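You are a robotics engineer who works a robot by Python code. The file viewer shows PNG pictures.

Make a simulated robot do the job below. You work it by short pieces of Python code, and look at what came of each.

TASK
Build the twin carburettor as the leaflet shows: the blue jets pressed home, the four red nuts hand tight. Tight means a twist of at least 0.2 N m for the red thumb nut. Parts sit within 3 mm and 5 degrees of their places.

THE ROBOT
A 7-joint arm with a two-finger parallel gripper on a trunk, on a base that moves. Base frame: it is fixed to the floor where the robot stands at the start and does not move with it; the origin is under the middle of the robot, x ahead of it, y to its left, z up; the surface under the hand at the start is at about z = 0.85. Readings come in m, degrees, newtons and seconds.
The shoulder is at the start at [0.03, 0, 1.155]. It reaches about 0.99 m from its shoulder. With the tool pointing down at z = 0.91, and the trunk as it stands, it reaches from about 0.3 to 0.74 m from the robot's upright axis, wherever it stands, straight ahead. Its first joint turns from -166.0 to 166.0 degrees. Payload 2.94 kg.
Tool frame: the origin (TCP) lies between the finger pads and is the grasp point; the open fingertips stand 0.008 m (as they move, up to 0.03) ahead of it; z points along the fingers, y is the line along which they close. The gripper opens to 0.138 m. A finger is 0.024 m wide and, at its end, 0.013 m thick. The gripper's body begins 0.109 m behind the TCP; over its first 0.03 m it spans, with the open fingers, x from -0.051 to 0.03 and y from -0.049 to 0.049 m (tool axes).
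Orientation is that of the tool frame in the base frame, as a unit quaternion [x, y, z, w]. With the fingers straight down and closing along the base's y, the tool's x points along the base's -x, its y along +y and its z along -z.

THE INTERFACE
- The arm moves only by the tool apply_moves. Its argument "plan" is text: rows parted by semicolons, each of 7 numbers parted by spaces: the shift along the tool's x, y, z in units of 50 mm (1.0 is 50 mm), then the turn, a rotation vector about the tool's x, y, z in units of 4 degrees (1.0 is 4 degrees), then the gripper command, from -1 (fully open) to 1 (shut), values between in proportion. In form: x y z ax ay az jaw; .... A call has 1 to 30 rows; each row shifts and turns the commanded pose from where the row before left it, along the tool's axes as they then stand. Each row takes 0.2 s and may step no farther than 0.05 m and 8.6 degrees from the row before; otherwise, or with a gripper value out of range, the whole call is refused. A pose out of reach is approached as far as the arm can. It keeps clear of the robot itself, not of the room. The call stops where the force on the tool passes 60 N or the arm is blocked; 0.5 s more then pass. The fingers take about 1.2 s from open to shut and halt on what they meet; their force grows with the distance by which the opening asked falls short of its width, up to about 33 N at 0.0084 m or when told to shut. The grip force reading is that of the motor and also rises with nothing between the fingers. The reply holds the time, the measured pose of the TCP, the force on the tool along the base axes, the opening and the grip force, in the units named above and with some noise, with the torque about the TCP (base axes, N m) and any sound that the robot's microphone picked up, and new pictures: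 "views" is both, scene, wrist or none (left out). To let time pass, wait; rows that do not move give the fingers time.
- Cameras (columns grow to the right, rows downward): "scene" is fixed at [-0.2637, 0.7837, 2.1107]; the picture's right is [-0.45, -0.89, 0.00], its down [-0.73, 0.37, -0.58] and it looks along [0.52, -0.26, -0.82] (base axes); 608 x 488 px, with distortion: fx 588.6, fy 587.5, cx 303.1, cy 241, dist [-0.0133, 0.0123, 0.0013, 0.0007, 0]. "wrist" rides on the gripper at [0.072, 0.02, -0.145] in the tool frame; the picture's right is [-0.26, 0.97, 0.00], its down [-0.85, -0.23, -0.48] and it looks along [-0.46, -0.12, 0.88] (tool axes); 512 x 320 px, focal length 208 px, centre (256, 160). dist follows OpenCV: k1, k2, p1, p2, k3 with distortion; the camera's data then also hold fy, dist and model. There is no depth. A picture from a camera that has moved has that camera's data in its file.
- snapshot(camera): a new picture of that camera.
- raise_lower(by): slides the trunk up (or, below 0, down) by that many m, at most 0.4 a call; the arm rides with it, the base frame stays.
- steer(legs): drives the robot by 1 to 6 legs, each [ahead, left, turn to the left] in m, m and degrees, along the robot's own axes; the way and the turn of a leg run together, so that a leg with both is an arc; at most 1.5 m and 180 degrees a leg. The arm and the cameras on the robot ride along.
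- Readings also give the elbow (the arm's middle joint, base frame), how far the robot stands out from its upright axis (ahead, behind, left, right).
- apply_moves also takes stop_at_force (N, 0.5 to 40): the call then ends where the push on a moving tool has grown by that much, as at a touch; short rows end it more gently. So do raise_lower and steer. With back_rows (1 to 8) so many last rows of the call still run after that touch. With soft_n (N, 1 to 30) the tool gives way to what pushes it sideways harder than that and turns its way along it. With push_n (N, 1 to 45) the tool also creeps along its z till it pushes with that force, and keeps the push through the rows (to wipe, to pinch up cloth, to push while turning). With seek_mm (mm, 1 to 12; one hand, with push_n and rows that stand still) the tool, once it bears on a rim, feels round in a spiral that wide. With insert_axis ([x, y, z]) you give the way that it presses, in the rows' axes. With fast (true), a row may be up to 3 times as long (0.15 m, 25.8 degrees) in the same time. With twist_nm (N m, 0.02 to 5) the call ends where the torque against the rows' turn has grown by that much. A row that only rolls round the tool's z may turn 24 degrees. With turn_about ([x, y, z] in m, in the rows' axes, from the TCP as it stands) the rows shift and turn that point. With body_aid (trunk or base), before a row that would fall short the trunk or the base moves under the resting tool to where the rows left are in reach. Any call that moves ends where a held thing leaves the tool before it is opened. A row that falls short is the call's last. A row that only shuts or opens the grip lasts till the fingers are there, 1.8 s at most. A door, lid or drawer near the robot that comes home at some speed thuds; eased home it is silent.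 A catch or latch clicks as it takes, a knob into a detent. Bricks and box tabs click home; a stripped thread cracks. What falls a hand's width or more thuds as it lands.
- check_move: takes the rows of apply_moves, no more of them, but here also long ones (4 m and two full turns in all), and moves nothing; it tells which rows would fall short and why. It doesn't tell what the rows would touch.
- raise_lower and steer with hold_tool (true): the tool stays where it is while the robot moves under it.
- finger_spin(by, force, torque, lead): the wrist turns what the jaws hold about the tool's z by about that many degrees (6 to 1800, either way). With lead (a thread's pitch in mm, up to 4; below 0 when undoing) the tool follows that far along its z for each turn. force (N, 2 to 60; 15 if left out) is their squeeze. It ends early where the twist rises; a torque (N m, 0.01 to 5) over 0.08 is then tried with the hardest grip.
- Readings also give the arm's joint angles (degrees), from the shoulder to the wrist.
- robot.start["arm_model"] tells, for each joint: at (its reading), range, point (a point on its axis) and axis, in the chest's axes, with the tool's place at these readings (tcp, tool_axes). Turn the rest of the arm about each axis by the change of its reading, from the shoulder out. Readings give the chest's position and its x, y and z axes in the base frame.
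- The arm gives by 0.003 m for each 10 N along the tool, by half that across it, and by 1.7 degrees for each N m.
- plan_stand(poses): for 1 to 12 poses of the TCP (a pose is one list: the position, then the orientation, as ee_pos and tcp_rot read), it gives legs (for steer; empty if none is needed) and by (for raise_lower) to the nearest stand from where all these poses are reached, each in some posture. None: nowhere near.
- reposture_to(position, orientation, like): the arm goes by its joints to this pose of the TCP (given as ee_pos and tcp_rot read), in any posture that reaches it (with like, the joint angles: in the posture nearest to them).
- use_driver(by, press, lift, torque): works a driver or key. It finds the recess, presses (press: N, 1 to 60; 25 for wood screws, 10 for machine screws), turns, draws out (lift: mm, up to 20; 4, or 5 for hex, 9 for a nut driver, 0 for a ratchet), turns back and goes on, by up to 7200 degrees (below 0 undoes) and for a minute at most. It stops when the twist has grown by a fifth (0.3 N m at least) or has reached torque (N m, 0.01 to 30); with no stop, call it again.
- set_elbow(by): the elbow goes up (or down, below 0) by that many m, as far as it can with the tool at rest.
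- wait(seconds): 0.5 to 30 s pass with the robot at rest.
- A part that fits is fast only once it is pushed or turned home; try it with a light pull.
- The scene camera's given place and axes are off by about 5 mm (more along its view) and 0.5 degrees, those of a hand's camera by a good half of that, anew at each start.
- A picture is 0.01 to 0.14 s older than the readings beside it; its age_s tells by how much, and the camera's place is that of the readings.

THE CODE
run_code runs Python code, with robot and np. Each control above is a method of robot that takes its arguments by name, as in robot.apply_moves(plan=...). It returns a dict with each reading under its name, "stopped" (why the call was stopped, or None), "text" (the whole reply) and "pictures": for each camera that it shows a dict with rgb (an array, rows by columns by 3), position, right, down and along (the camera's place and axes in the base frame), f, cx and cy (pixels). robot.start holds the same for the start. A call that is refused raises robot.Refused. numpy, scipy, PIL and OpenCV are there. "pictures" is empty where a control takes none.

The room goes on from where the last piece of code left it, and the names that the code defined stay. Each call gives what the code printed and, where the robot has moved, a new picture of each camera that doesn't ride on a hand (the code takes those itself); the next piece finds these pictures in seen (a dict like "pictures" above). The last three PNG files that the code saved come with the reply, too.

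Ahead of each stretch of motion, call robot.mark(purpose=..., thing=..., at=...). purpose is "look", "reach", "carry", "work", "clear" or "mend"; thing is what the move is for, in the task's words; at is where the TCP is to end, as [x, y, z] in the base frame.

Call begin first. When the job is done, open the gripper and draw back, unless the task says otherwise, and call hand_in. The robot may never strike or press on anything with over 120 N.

Request:
begin()

```text
The code runs in /workdir/runs/start0.
time_s: 0.0
ee_pos: [0.4315, 0.0262, 1.1477]
tcp_rot: [0.0, 1.0, 0.001, 0.0]
force: [0.4, 0.6, -0.4]
torque: [0.04, 0.02, 0.01]
opening: 0.138
finger_force: 0.1
joint angles: [17.5, 5.0, 22.6, 106.0, -2.0, 69.4, 5.8]
elbow: [0.0944, -0.0071, 1.5126]
trunk travel left (down, up): [-0.375, 0.079]
robot x, y, heading: [0.0007, 0.0011, 0.3]
stands out: [0.483, 0.283, 0.29, 0.283]
chest position: [0.0011, -0.0002, 1.1552]
chest axes: [[1.0, 0.0, 0.0], [0.0, 1.0, 0.0], [0.0, 0.0, 1.0]]
at 0 s; pictures: scene
```

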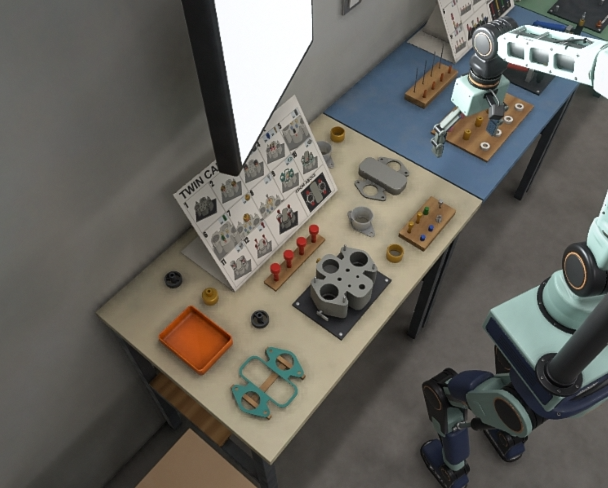

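```python
import cv2, json
from PIL import Image
print({k:(v if k!='pictures' else None) for k,v in robot.start.items()})
s=robot.snapshot(camera='scene'); w=robot.snapshot(camera='wrist')
print(s.keys()); 
ps=s['pictures']['scene']; pw=w['pictures']['wrist']
print({k:v for k,v in ps.items() if k!='rgb'}); print({k:v for k,v in pw.items() if k!='rgb'})
def save(img,name,scale=1,box=None):
    if box is not None: img=img[box[1]:box[3],box[0]:box[2]]
    if scale!=1: img=cv2.resize(img,None,fx=scale,fy=scale,interpolation=cv2.INTER_CUBIC)
    Image.fromarray(np.ascontiguousarray(img)).save(name)
save(ps['rgb'],'a.png',4,(150,80,470,440))
save(pw['rgb'],'b.png',3)
```

```text
{'stopped': None, 'text': 'time_s: 0.0\nee_pos: [0.4315, 0.0262, 1.1477]\ntcp_rot: [0.0, 1.0, 0.001, 0.0]\nforce: [0.4, 0.6, -0.4]\ntorque: [0.04, 0.02, 0.01]\nopening: 0.138\nfinger_force: 0.1\njoint angles: [17.5, 5.0, 22.6, 106.0, -2.0, 69.4, 5.8]\nelbow: [0.0944, -0.0071, 1.5126]\ntrunk travel left (down, up): [-0.375, 0.079]\nrobot x, y, heading: [0.0007, 0.0011, 0.3]\nstands out: [0.483, 0.283, 0.29, 0.283]\nchest position: [0.0011, -0.0002, 1.1552]\nchest axes: [[1.0, 0.0, 0.0], [0.0, 1.0, 0.0], [0.0, 0.0, 1.0]]', 'time_s': 0.0, 'ee_pos': [0.4315, 0.0262, 1.1477], 'tcp_rot': [0.0, 1.0, 0.001, 0.0], 'force': [0.4, 0.6, -0.4], 'torque': [0.04, 0.02, 0.01], 'opening': 0.138, 'finger_force': 0.1, 'joint angles': [17.5, 5.0, 22.6, 106.0, -2.0, 69.4, 5.8], 'elbow': [0.0944, -0.0071, 1.5126], 'trunk travel left (down, up)': [-0.375, 0.079], 'robot x, y, heading': [0.0007, 0.0011, 0.3], 'stands out': [0.483, 0.283, 0.29, 0.283], 'chest position': [0.0011, -0.0002, 1.1552], 'chest axes': [[1.0, 0.0, 0.0], [0.0, 1.0, 0.0], [0.0, 0.0, 1.0]], 'pictures': None, 'arm_model': {'at': [17.52, 4.96, 22.64, 106.05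, -2.05, 69.38, 5.77], 'range': [[-164.0, 164.0], [-84.0, 118.0], [-147.0, 147.0], [2.0, 147.0], [-164.0, 164.0], [-115.0, 115.0], [-172.0, 172.0]], 'point': [[0.03, 0.0, -0.14], [0.03, 0.0, 0.0], [0.0389, -0.0028, 0.1076], [0.0937, -0.0063, 0.3559], [0.21, 0.0042, 0.3485], [0.4317, 0.0266, 0.2647], [0.4317, 0.0266, 0.1947]], 'axis': [[0.0, 0.0, -1.0], [0.301, 0.9536, 0.0], [0.0825, -0.026, 0.9963], [-0.0879, 0.9956, 0.0333], [0.9312, 0.094, -0.3521], [-0.1005, 0.9949, -0.0001], [0.0, -0.0001, -1.0]], 'slides': [False, False, False, False, False, False, False], 'tcp': [0.4317, 0.0266, -0.0073], 'tool_axes': [[-1.0, 0.0, 0.0], [0.0, 1.0, -0.0001], [0.0, -0.0001, -1.0]]}}
dict_keys(['stopped', 'text', 'taken', 'pictures'])
{'position': array([-0.2637,  0.7837,  2.1107]), 'right': array([-0.449 , -0.8935,  0.    ]), 'down': array([-0.73  ,  0.3668, -0.5767]), 'along': array([ 0.5153, -0.2589, -0.817 ]), 'f': 588.6, 'cx': 303.1, 'cy': 241.0, 'fy': 587.5, 'dist': array([-0.0133,  0.0123,  0.0013,  0.0007,  0.    ]), 'model': 'radial', 'age_s': 0.071}
{'position': array([0.3594, 0.0469, 1.2912]), 'right': array([0.2635, 0.9647, 0.0016]), 'down': array([ 0.8482, -0.2325,  0.476 ]), 'along': array([ 0.4596, -0.1241, -0.8795]), 'f': 208.0, 'cx': 256.0, 'cy': 160.0, 'age_s': 0.028}
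at 0 s; pictures: a.png, b.png
```

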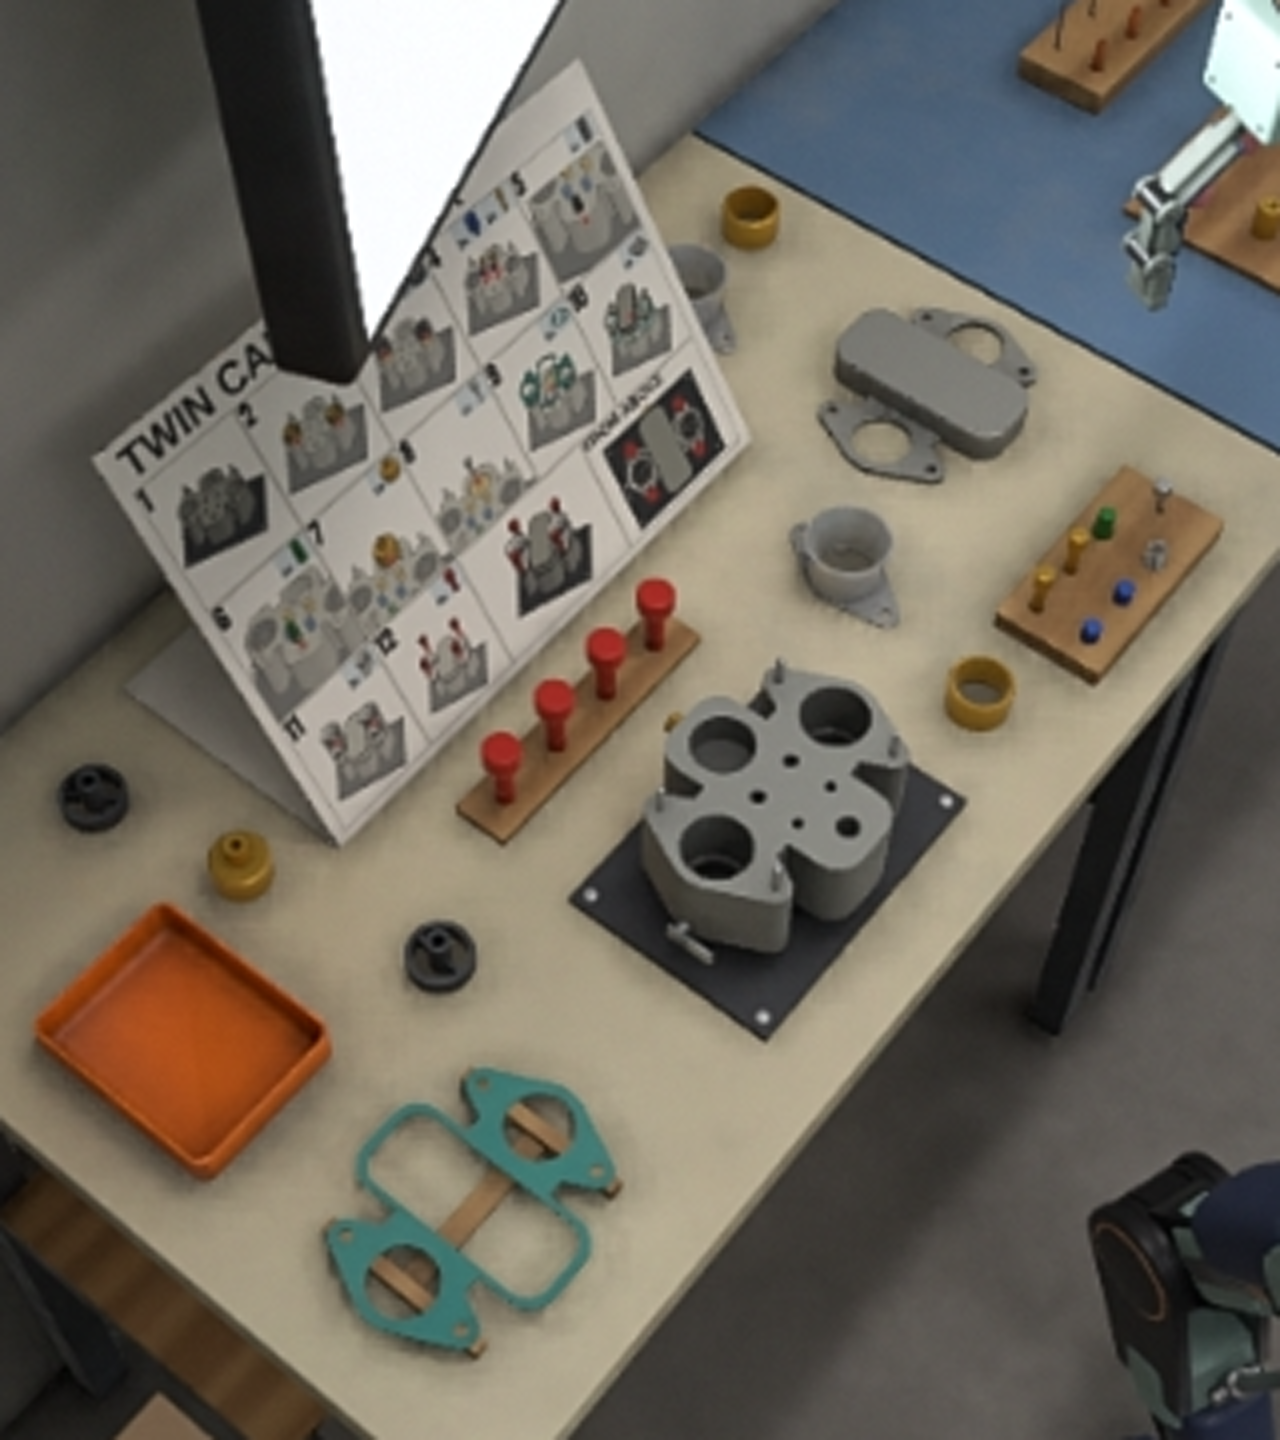

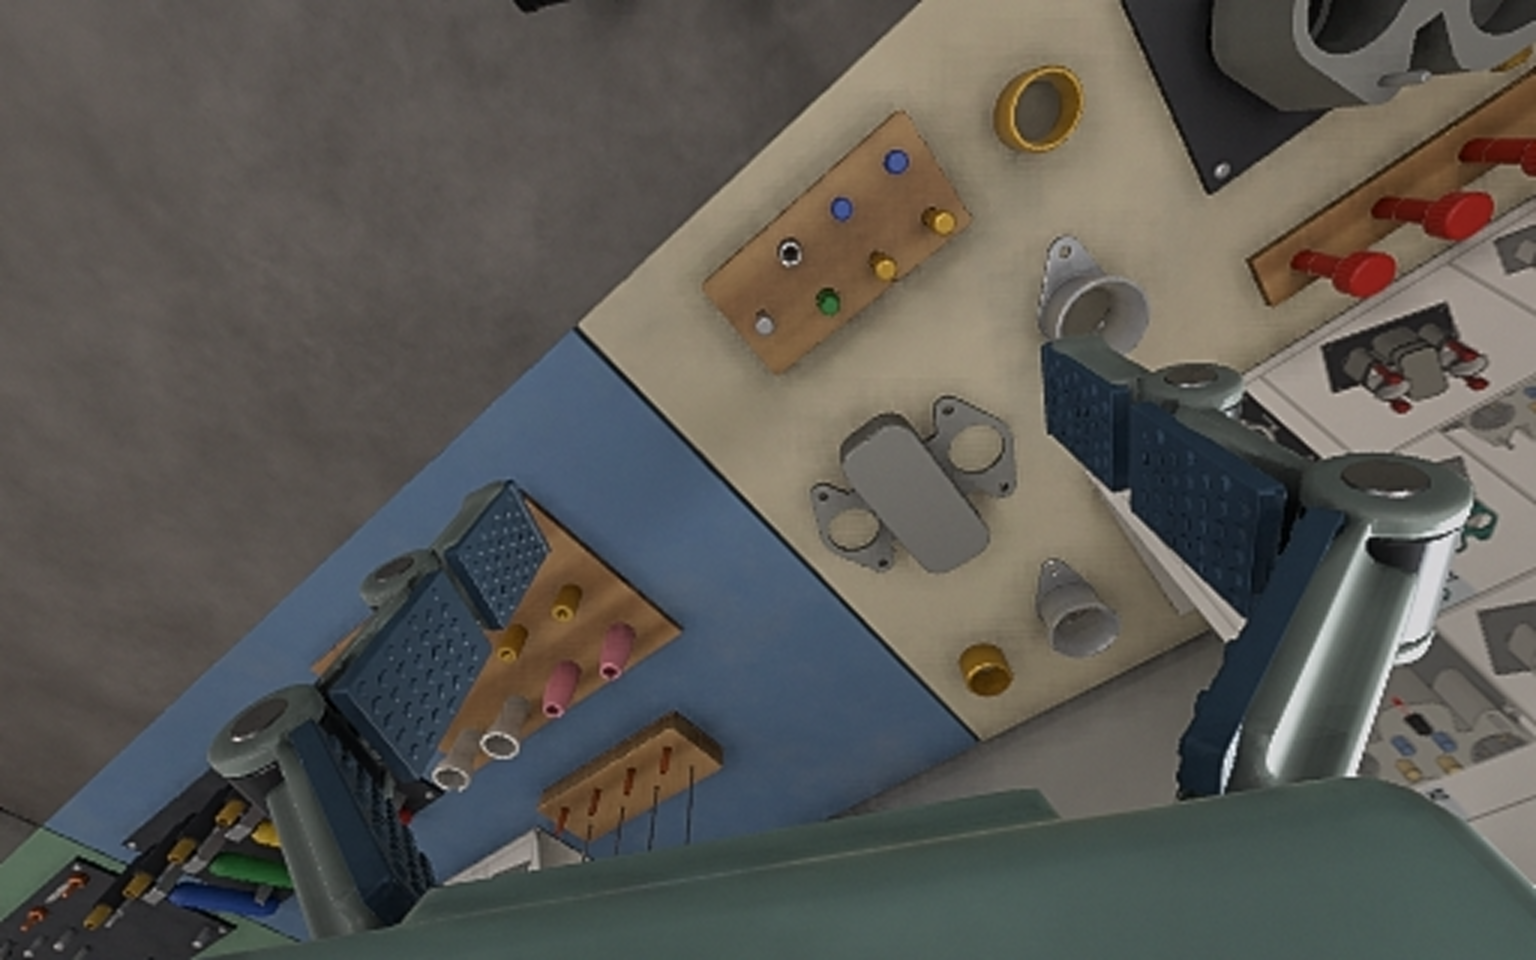

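```python
from scipy.spatial.transform import Rotation as R
def proj(p,P):
    P=np.asarray(P,float); d=P-np.asarray(p['position'])
    z=d@np.asarray(p['along']); x=d@np.asarray(p['right'])/z; y=d@np.asarray(p['down'])/z
    if 'dist' in p:
        k1,k2,p1,p2,k3=p['dist']; r2=x*x+y*y; c=1+k1*r2+k2*r2*r2+k3*r2**3
        x,y=x*c+2*p1*x*y+p2*(r2+2*x*x), y*c+p1*(r2+2*y*y)+2*p2*x*y
    return np.stack([p['f']*x+p['cx'],p.get('fy',p['f'])*y+p['cy']],-1)
def ray(p,u,v):
    x=(u-p['cx'])/p['f']; y=(v-p['cy'])/p.get('fy',p['f'])
    if 'dist' in p:
        K=np.array([[p['f'],0,p['cx']],[0,p['fy'],p['cy']],[0,0,1]])
        x,y=cv2.undistortPoints(np.array([[[u,v]]],float),K,np.array(p['dist'],float))[0,0]
    d=x*np.asarray(p['right'])+y*np.asarray(p['down'])+np.asarray(p['along'])
    return np.asarray(p['position'],float),d/np.linalg.norm(d)
def onz(p,u,v,z):
    o,d=ray(p,u,v); return o+d*(z-o[2])/d[2]
def tri(obs):
    A=np.zeros((3,3));b=np.zeros(3);rs=[]
    for p,u,v in obs:
        o,d=ray(p,u,v);M=np.eye(3)-np.outer(d,d);A+=M;b+=M@o;rs.append((o,M))
    X=np.linalg.solve(A,b)
    return X,[round(float(np.linalg.norm(M@(X-o)))*1000,1) for o,M in rs]
def avg(cam,n=8):
    L=[robot.snapshot(camera=cam)['pictures'][cam] for _ in range(n)]
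    p=dict(L[-1]); p['rgb']=np.clip(np.mean([l['rgb'].astype(float) for l in L],0)+.5,0,255).astype(np.uint8)
    for k in ('position','right','down','along'): p[k]=np.mean([l[k] for l in L],0)
    return p
def ortho(p,z,x0,x1,y0,y1,res=0.001,grid=0.05):
    # picture: up = +x, left=+y
    xs=np.arange(x1,x0,-res); ys=np.arange(y1,y0,-res)
    X,Y=np.meshgrid(xs,ys,indexing='ij')
    uv=proj(p,np.stack([X,Y,np.full_like(X,z)],-1)).astype(np.float32)
    im=cv2.remap(p['rgb'],uv[...,0],uv[...,1],cv2.INTER_CUBIC)
    if grid:
        for gx in np.arange(np.ceil(x0/grid)*grid,x1,grid):
            r=int(round((x1-gx)/res)); ov=im.copy(); cv2.line(ov,(0,r),(im.shape[1],r),(255,255,0),1); im=cv2.addWeighted(ov,.3,im,.7,0); cv2.putText(im,'%.3f'%gx,(0,r),0,.4,(255,255,255),1)
        for gy in np.arange(np.ceil(y0/grid)*grid,y1,grid):
            c=int(round((y1-gy)/res)); ov=im.copy(); cv2.line(ov,(c,0),(c,im.shape[0]),(255,255,0),1); im=cv2.addWeighted(ov,.3,im,.7,0); cv2.putText(im,'%.3f'%gy,(c,12),0,.4,(255,255,255),1)
    return im
S0=avg('scene',16); W0=avg('wrist',8)
print(robot.snapshot(camera='wrist')['text'])
save(ortho(S0,0.85,0.1,1.0,-0.15,1.1,0.001),'a.png')
save(ortho(W0,0.85,0.2,0.9,-0.15,0.6,0.0007),'b.png')
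save(S0['rgb'],'c.png',7,(165,90,345,295))
```

```text
taken
at 0 s; pictures: a.png, b.png, c.png
```

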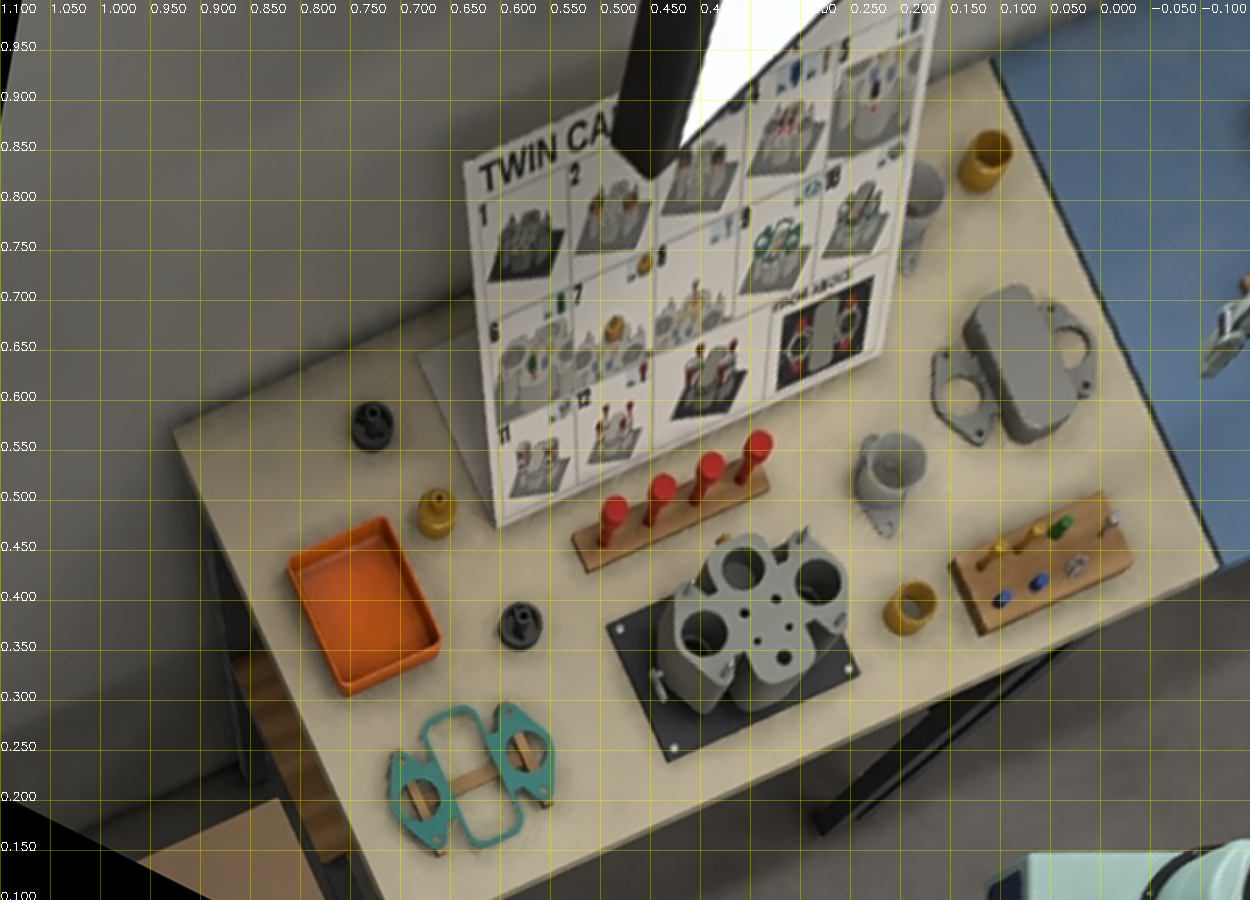

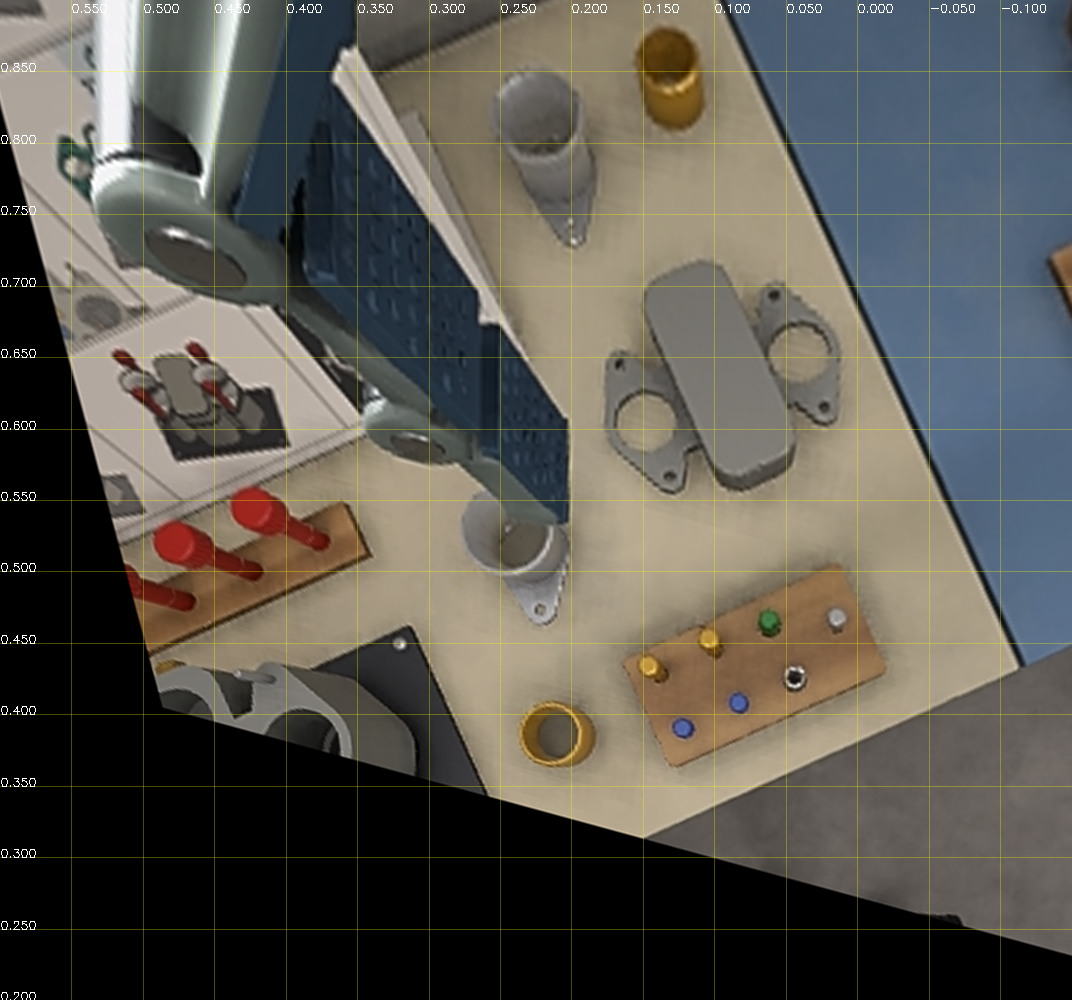

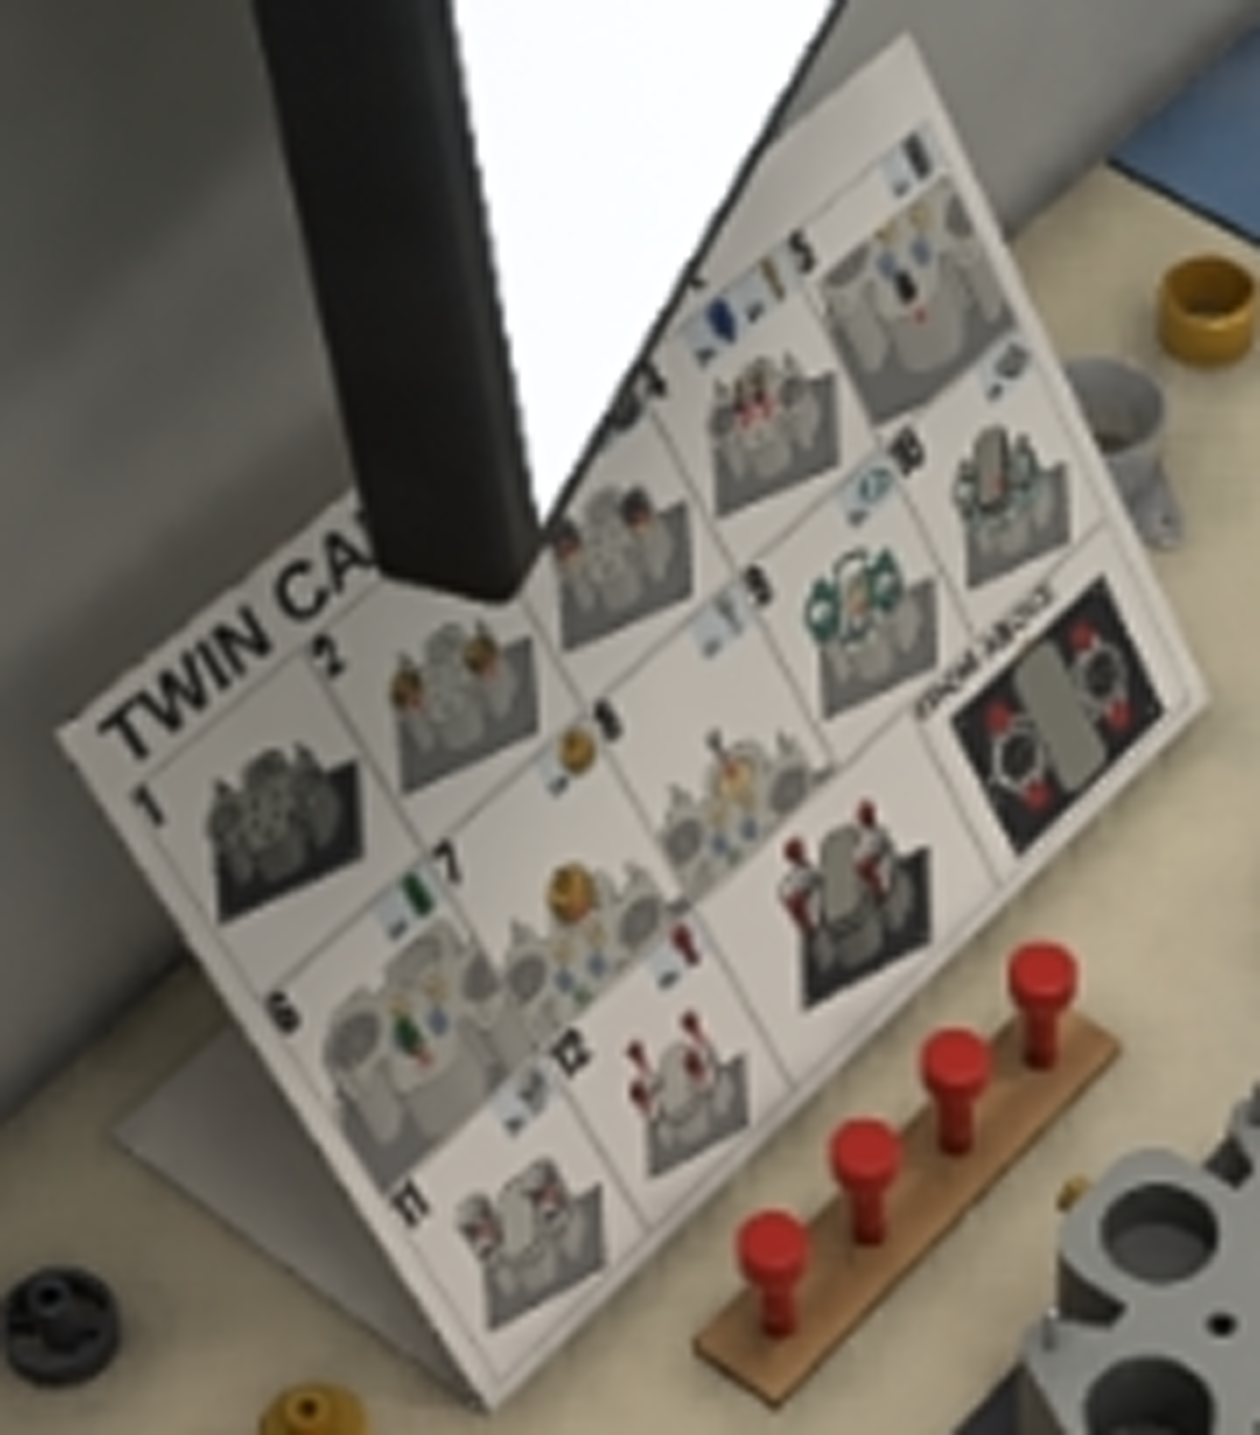

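```python
a=onz(S0,272,462,.85); b=onz(S0,483,202,.85); c=onz(S0,97,315,.85); d=onz(S0,322,113,.85)
print(a,b,c,d, np.degrees(np.arctan2(*(a-b)[[1,0]]))-90, np.degrees(np.arctan2(*(c-d)[[1,0]]))-90)
TH=np.radians(24.0)
U=np.array([np.cos(TH),np.sin(TH),0]);V=np.array([-np.sin(TH),np.cos(TH),0]);Z=np.array([0,0,1.])
def T(u,v,z): return u*U+v*V+z*Z
def toT(P): P=np.asarray(P); return np.array([P@U,P@V,P[2]])
for q in (a,b,c,d): print(toT(q).round(3))
bl=onz(S0,234.5,291.3,.85); br=onz(S0,337.5,189.5,.85); print(toT(bl),toT(br),np.linalg.norm(bl-br))
for z in (1.06,1.08,1.1,1.12,1.14):
    print(z,toT(onz(S0,173,194.5,z)).round(3),toT(onz(S0,294.5,94.7,z)).round(3))
def Rdown(yaw,tilt=0):
    # yaw: heading (deg) of the tool's -x; tilt: fingers lean toward that heading
    return R.from_euler('z',yaw,degrees=True)*R.from_euler('y',-tilt,degrees=True)*R.from_quat([0,1,0,0])
def pose(P,Rr): return list(map(float,P))+list(map(float,Rr.as_quat()))
pts={'ringA':(0.385,0.195,.87),'ringB':(.825,.125,.87),'booA':(.37,.58,.87),'booB':(.565,.73,.87),'jets':(.43,.06,.89),'float':(.48,.665,.88),'gasket':(.22,.63,.87),'cover':(.63,.09,.87),'hornB':(.77,.2,.88),'carb':(.35,.37,.95),'nuts':(.49,.42,.92)}
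for k,v in pts.items(): print(k,toT(v).round(3))
print(robot.plan_stand(poses=[pose(v,Rdown(24)) for v in pts.values()])['text'])
for ks in (['ringA','ringB','carb','jets','cover','hornB','nuts'],['booA','booB','carb','float','gasket','jets'],['booA','carb','float','gasket','jets','cover','hornB','nuts','ringA']):
    print(ks,robot.plan_stand(poses=[pose(pts[k],Rdown(24)) for k in ks])['text'])
save(S0['rgb'],'a.png',4,(380,150,608,488))
```

```text
[0.05868439 0.6940259  0.85      ] [ 0.42698742 -0.11753338  0.85      ] [0.55941068 0.92656967 0.85      ] [0.94042473 0.11315612 0.85      ] 24.40956736566595 25.099035121416392
[0.336 0.61  0.85 ]
[ 0.342 -0.281  0.85 ]
[0.888 0.619 0.85 ]
[ 0.905 -0.279  0.85 ]
[0.67638884 0.36027394 0.85      ] [ 0.67928433 -0.06270286  0.85      ] 0.42298671294017776
1.06 [0.865 0.338 1.06 ] [ 0.868 -0.105  1.06 ]
1.08 [0.85  0.347 1.08 ] [ 0.853 -0.087  1.08 ]
1.1 [0.835 0.357 1.1  ] [ 0.838 -0.069  1.1  ]
1.12 [0.82  0.366 1.12 ] [ 0.822 -0.052  1.12 ]
1.14 [0.805 0.375 1.14 ] [ 0.807 -0.034  1.14 ]
ringA [0.431 0.022 0.87 ]
ringB [ 0.805 -0.221  0.87 ]
booA [0.574 0.379 0.87 ]
booB [0.813 0.437 0.87 ]
jets [ 0.417 -0.12   0.89 ]
float [0.709 0.412 0.88 ]
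gasket [0.457 0.486 0.87 ]
cover [ 0.612 -0.174  0.87 ]
hornB [ 0.785 -0.13   0.88 ]
carb [0.47  0.196 0.95 ]
nuts [0.618 0.184 0.92 ]
legs: None
by: None
['ringA', 'ringB', 'carb', 'jets', 'cover', 'hornB', 'nuts'] legs: [[0.15, 0.0, 0.0]]
by: -0.1
['booA', 'booB', 'carb', 'float', 'gasket', 'jets'] legs: [[0.0, 0.375, 0.0]]
by: 0.0
['booA', 'carb', 'float', 'gasket', 'jets', 'cover', 'hornB', 'nuts', 'ringA'] legs: [[0.075, 0.225, 0.0]]
by: 0.0
at 0 s; pictures: scene, a.png
```

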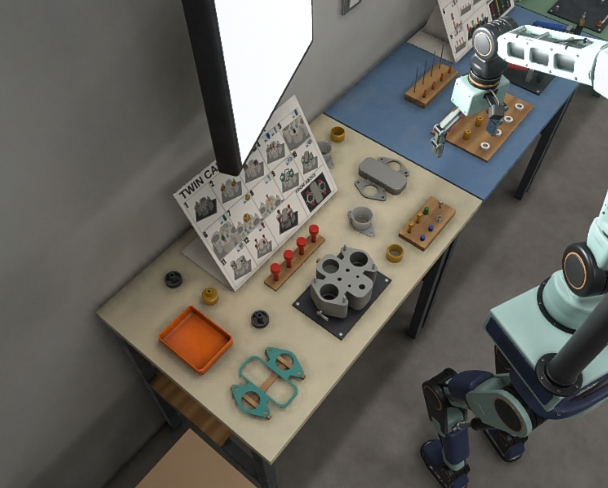

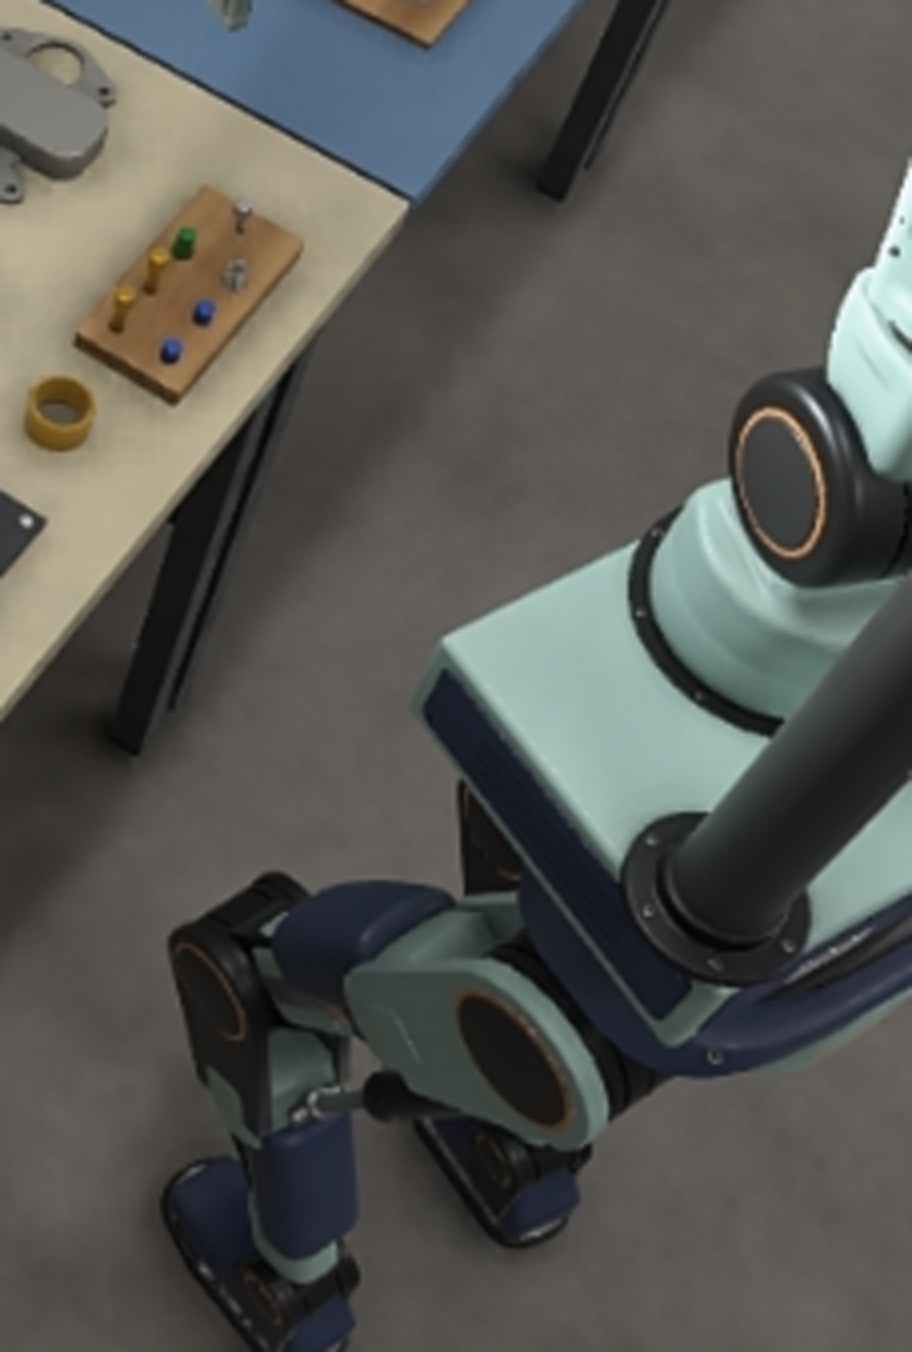

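```python
g=(255*(S0['rgb']/255.)**0.6).astype(np.uint8)
save(g,'a.png',5,(130,0,390,200))
save(S0['rgb'],'b.png',10,(285,230,400,345))
save(S0['rgb'],'c.png',8,(150,260,310,430))
```

```text
at 0 s; pictures: a.png, b.png, c.png
```

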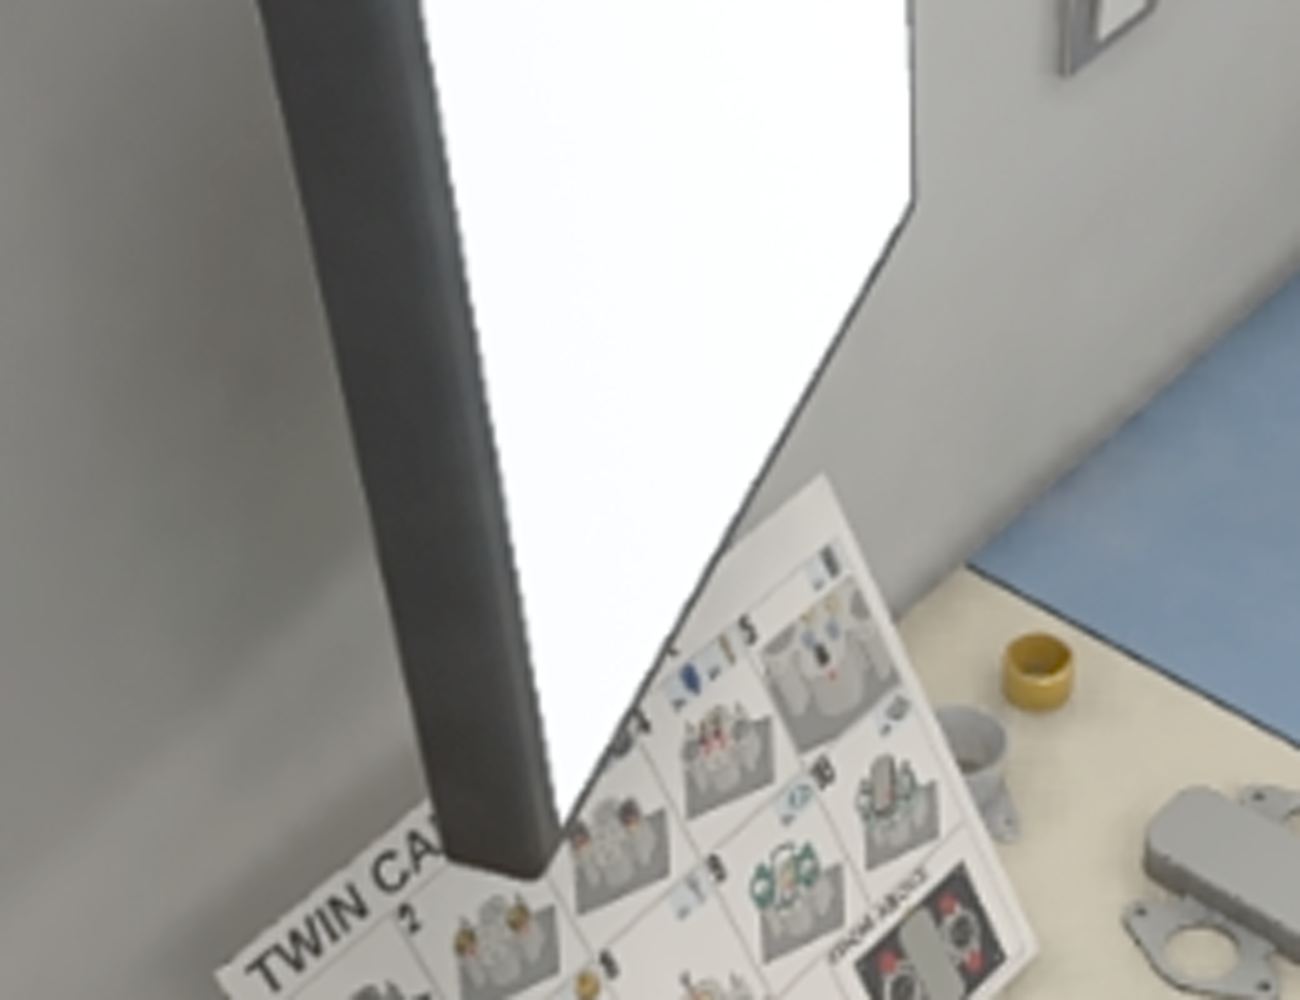

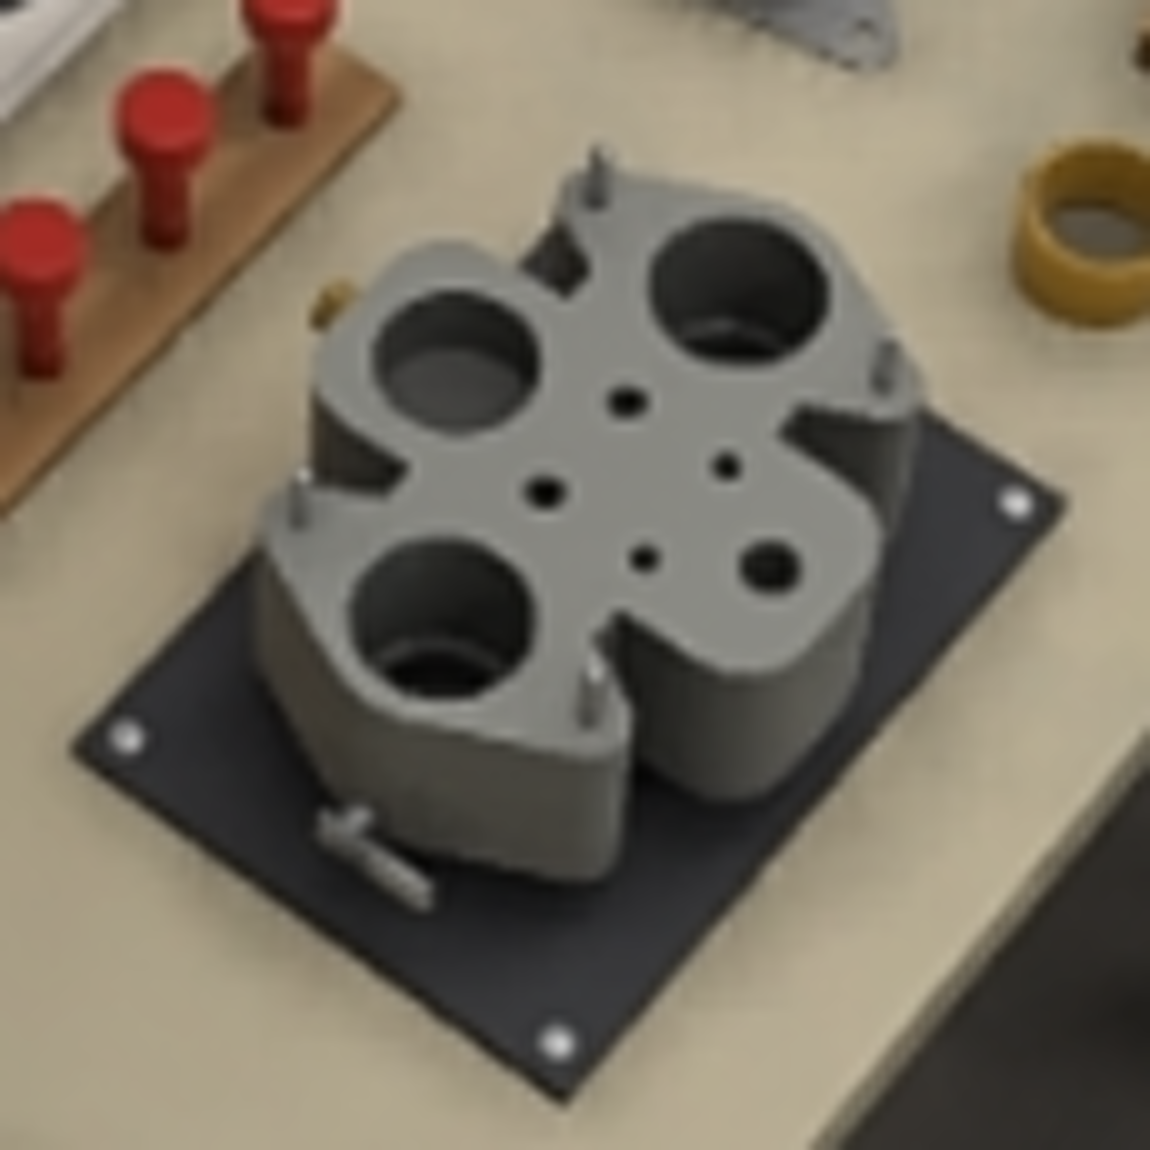

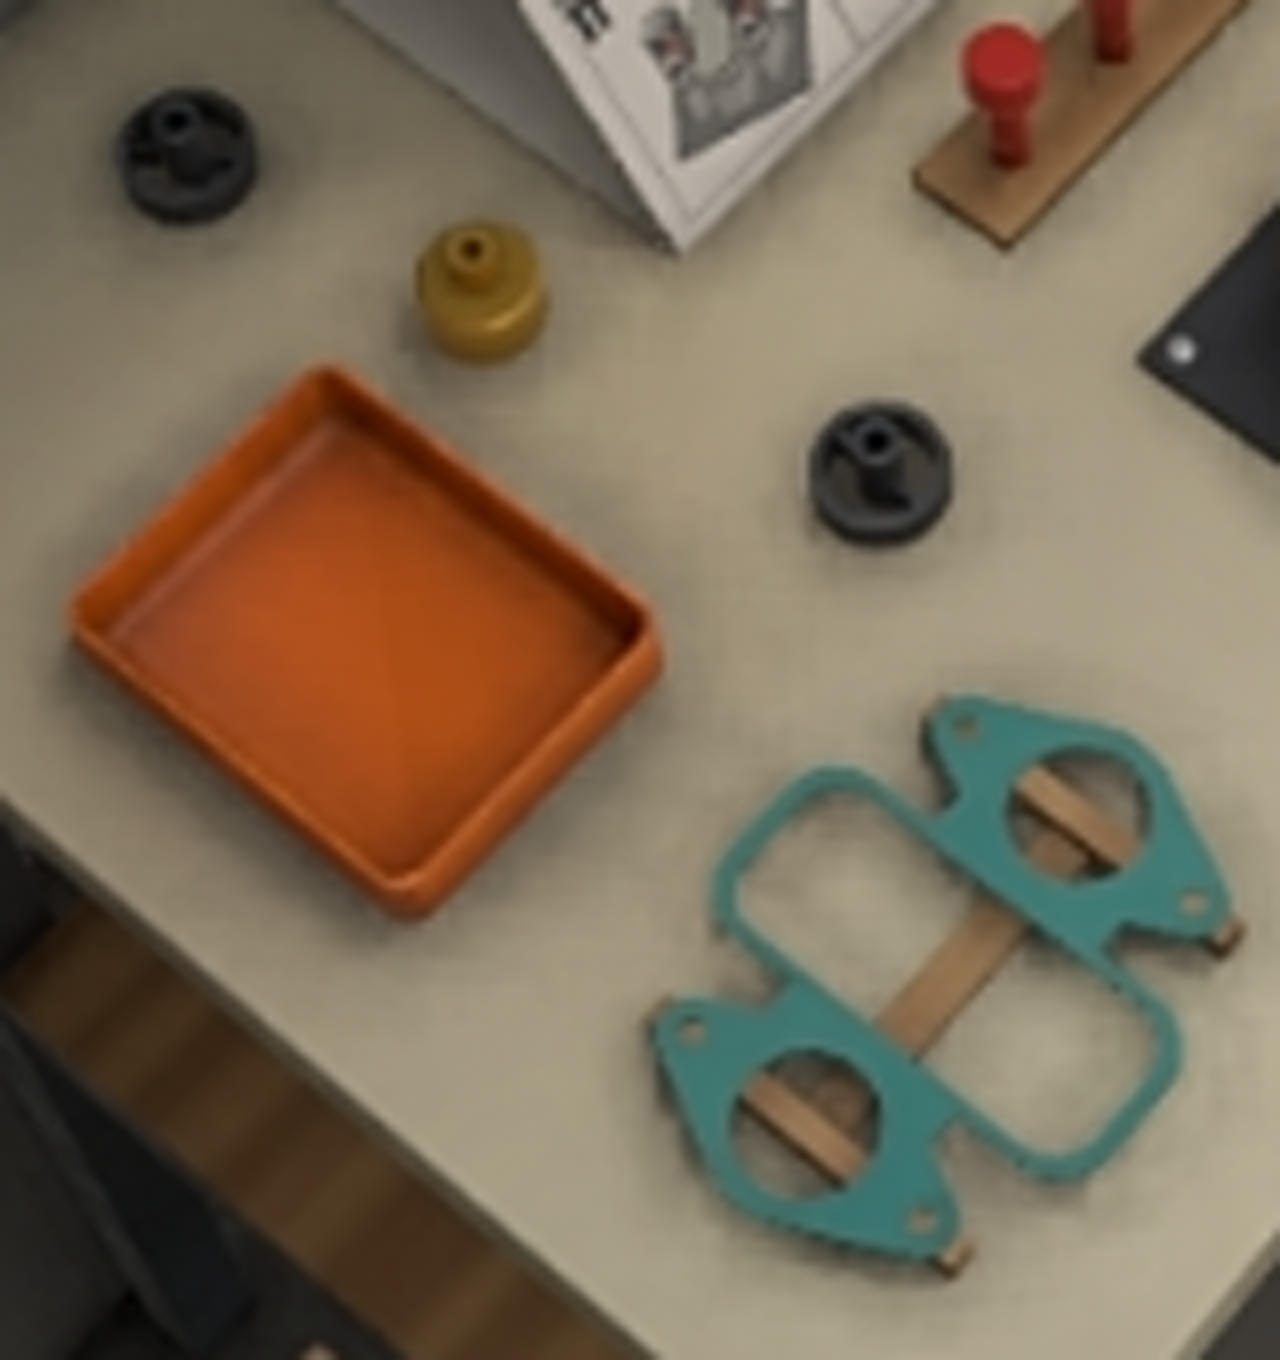

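```python
for u in (0.8,0.85,0.9,0.95,1.0,1.1,1.2):
    r=robot.plan_stand(poses=[pose(T(u,0.15,0.95),Rdown(24))]); 
    l=r['legs']
    print(u,r['text'].replace('\n',' '), toT([l[0][0],l[0][1],0]).round(3) if l else None)
for z in (0.4,0.5,0.6): print('knee',z,onz(S0,422,385,z).round(3),onz(S0,450,368,z).round(3))
print('toe',onz(S0,420,445,0.03).round(3))
for z in (0.95,1.0,1.02): print('plat',onz(S0,491,309,z).round(3),onz(S0,548,412,z).round(3))
print('leg',toT(onz(S0,412,337,0)).round(3),toT(onz(S0,170,428,0)).round(3))
L=[robot.snapshot(camera='wrist')['pictures']['wrist'] for _ in range(30)]
for k in ('position','right','along'): print(k,np.mean([l[k] for l in L],0).round(5),np.std([l[k] for l in L],0).round(5))
```

```text
0.8 legs: [[0.15, 0.15, 0.0], [0.0, 0.0, 15.0]] by: 0.0 [0.198 0.076 0.   ]
0.85 legs: [[0.15, 0.15, 0.0], [0.0, 0.0, 15.0]] by: 0.0 [0.198 0.076 0.   ]
0.9 legs: None by: None None
0.95 legs: None by: None None
1.0 legs: None by: None None
1.1 legs: None by: None None
1.2 legs: None by: None None
knee 0.4 [0.175 0.16  0.4  ] [0.182 0.052 0.4  ]
knee 0.5 [0.149 0.196 0.5  ] [0.156 0.095 0.5  ]
knee 0.6 [0.124 0.233 0.6  ] [0.13  0.138 0.6  ]
toe [0.089 0.152 0.03 ]
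plat [0.114 0.125 0.95 ] [-0.127  0.166  0.95 ]
plat [0.098 0.153 1.   ] [-0.133  0.193  1.   ]
plat [0.091 0.164 1.02 ] [-0.135  0.203  1.02 ]
leg [ 0.397 -0.243  0.   ] [0.871 0.61  0.   ]
position [0.3594 0.0469 1.2912] [0. 0. 0.]
right [0.2635 0.9647 0.0016] [0. 0. 0.]
along [ 0.4596 -0.1241 -0.8795] [0. 0. 0.]
at 0 s; pictures: scene
```

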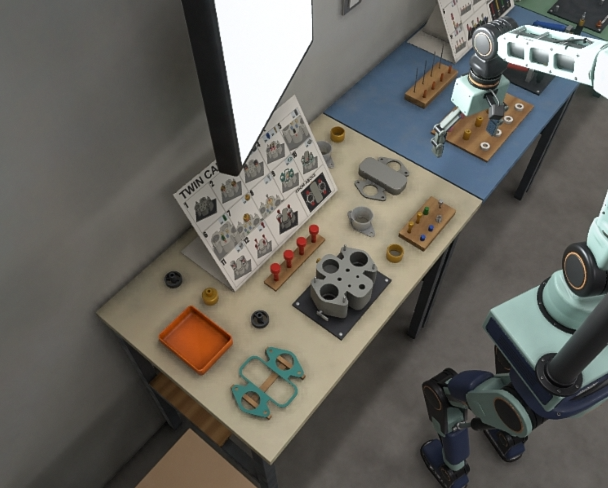

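```python
from scipy.spatial.transform import Slerp
from scipy.interpolate import CubicSpline, PchipInterpolator
from scipy.optimize import least_squares
TH=np.radians(24.5); YAW=24.5
U=np.array([np.cos(TH),np.sin(TH),0]);V=np.array([-np.sin(TH),np.cos(TH),0])
ST={'last':robot.start,'jaw':0.138}
VIEWS={}; LOG=[]
def upd(r,show=True):
    ST['last']=r; LOG.append(r)
    ST['p']=np.array(r['ee_pos'],float); ST['R']=R.from_quat(r['tcp_rot'])
    if show:
        e=(R.from_euler('z',-YAW,degrees=True)*ST['R']*R.from_quat([0,1,0,0]).inv()).as_euler('ZYX',degrees=True)
        print('t',r['time_s'],'uvz',toT(ST['p']).round(4),'ypr',e.round(2),'F',r['force'],'Tq',r['torque'],'open',r['opening'],'ff',r['finger_force'],'stop',r['stopped'])
        known=('time_s','ee_pos','tcp_rot','force:','torque:','opening','finger_force','joint angles','elbow','trunk','robot x','stands out','chest')
        for l in r['text'].split('\n'):
            if not l.startswith(known): print('   >',l)
    return r
upd(robot.start)
def look(name,n=8):
    p=avg('wrist',n); p['tcp']=ST['p'].copy(); p['Rt']=ST['R']; p['open']=ST['last']['opening']; VIEWS[name]=p; return p
W0['tcp']=ST['p'].copy(); W0['Rt']=ST['R']; W0['open']=.138; VIEWS['w0']=W0
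def stand_leg(u,v,head):
    x,y,h=ST['last']['robot x, y, heading']
    d=T(u,v,0)[:2]-np.array([x,y]); th=np.radians(head-h); a=-(np.radians(h)+th/2)
    s=1 if abs(th)<1e-6 else np.sin(th/2)/(th/2)
    l=np.array([[np.cos(a),-np.sin(a)],[np.sin(a),np.cos(a)]])@d/s
    return [float(l[0]),float(l[1]),float(head-h)]
leg=stand_leg(0.11,-0.04,24.5); print(leg)
robot.mark(purpose='reach',thing='brass choke rings and carburettor body',at=[float(x) for x in T(0.54,-0.015,1.148)])
r=upd(robot.steer(legs=[leg])); print(r['text'])
p=look('w1'); save(p['rgb'][::-1,::-1],'a.png',3)
print({k:v for k,v in p.items() if k!='rgb'})
```

```text
t 0.0 uvz [ 0.4035 -0.1551  1.1477] ypr [-24.5   -0.     0.11] F [0.4, 0.6, -0.4] Tq [0.04, 0.02, 0.01] open 0.138 ff 0.1 stop None
[0.11588045982805918, -0.01710416734725618, 24.2]
t 1.5 uvz [ 0.5417 -0.0151  1.1471] ypr [-0.13  0.27 -0.18] F [-0.5, 0.9, 0.1] Tq [-0.04, 0.03, 0.01] open 0.138 ff 0.1 stop None
time_s: 1.5
ee_pos: [0.4992, 0.2109, 1.1471]
tcp_rot: [-0.211, 0.977, -0.002, -0.002]
force: [-0.5, 0.9, 0.1]
torque: [-0.04, 0.03, 0.01]
opening: 0.138
finger_force: 0.1
joint angles: [17.4, 5.0, 22.7, 106.0, -2.2, 69.5, 6.0]
elbow: [0.2031, 0.0434, 1.5125]
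trunk travel left (down, up): [-0.375, 0.079]
robot x, y, heading: [0.1172, 0.0093, 24.6]
stands out: [0.484, 0.283, 0.29, 0.283]
chest position: [0.1169, 0.0075, 1.1544]
chest axes: [[0.9106, 0.4132, -0.0012], [-0.4132, 0.9106, 0.0], [0.001, 0.0005, 1.0]]
{'position': array([0.4257, 0.1984, 1.2904]), 'right': array([-0.1607,  0.987 , -0.0024]), 'down': array([0.8684, 0.1425, 0.4748]), 'along': array([ 0.469 ,  0.0742, -0.8801]), 'f': 208.0, 'cx': 256.0, 'cy': 160.0, 'age_s': 0.021, 'tcp': array([0.4992, 0.2109, 1.1471]), 'Rt': Rotation.from_matrix(array([[-0.91086604, -0.41269075, -0.00306689],
                            [-0.41267474,  0.91086604, -0.00475648],
                            [ 0.00475648, -0.00306689, -0.99998398]])), 'open': 0.138}
at 2 s; pictures: scene, a.png
```

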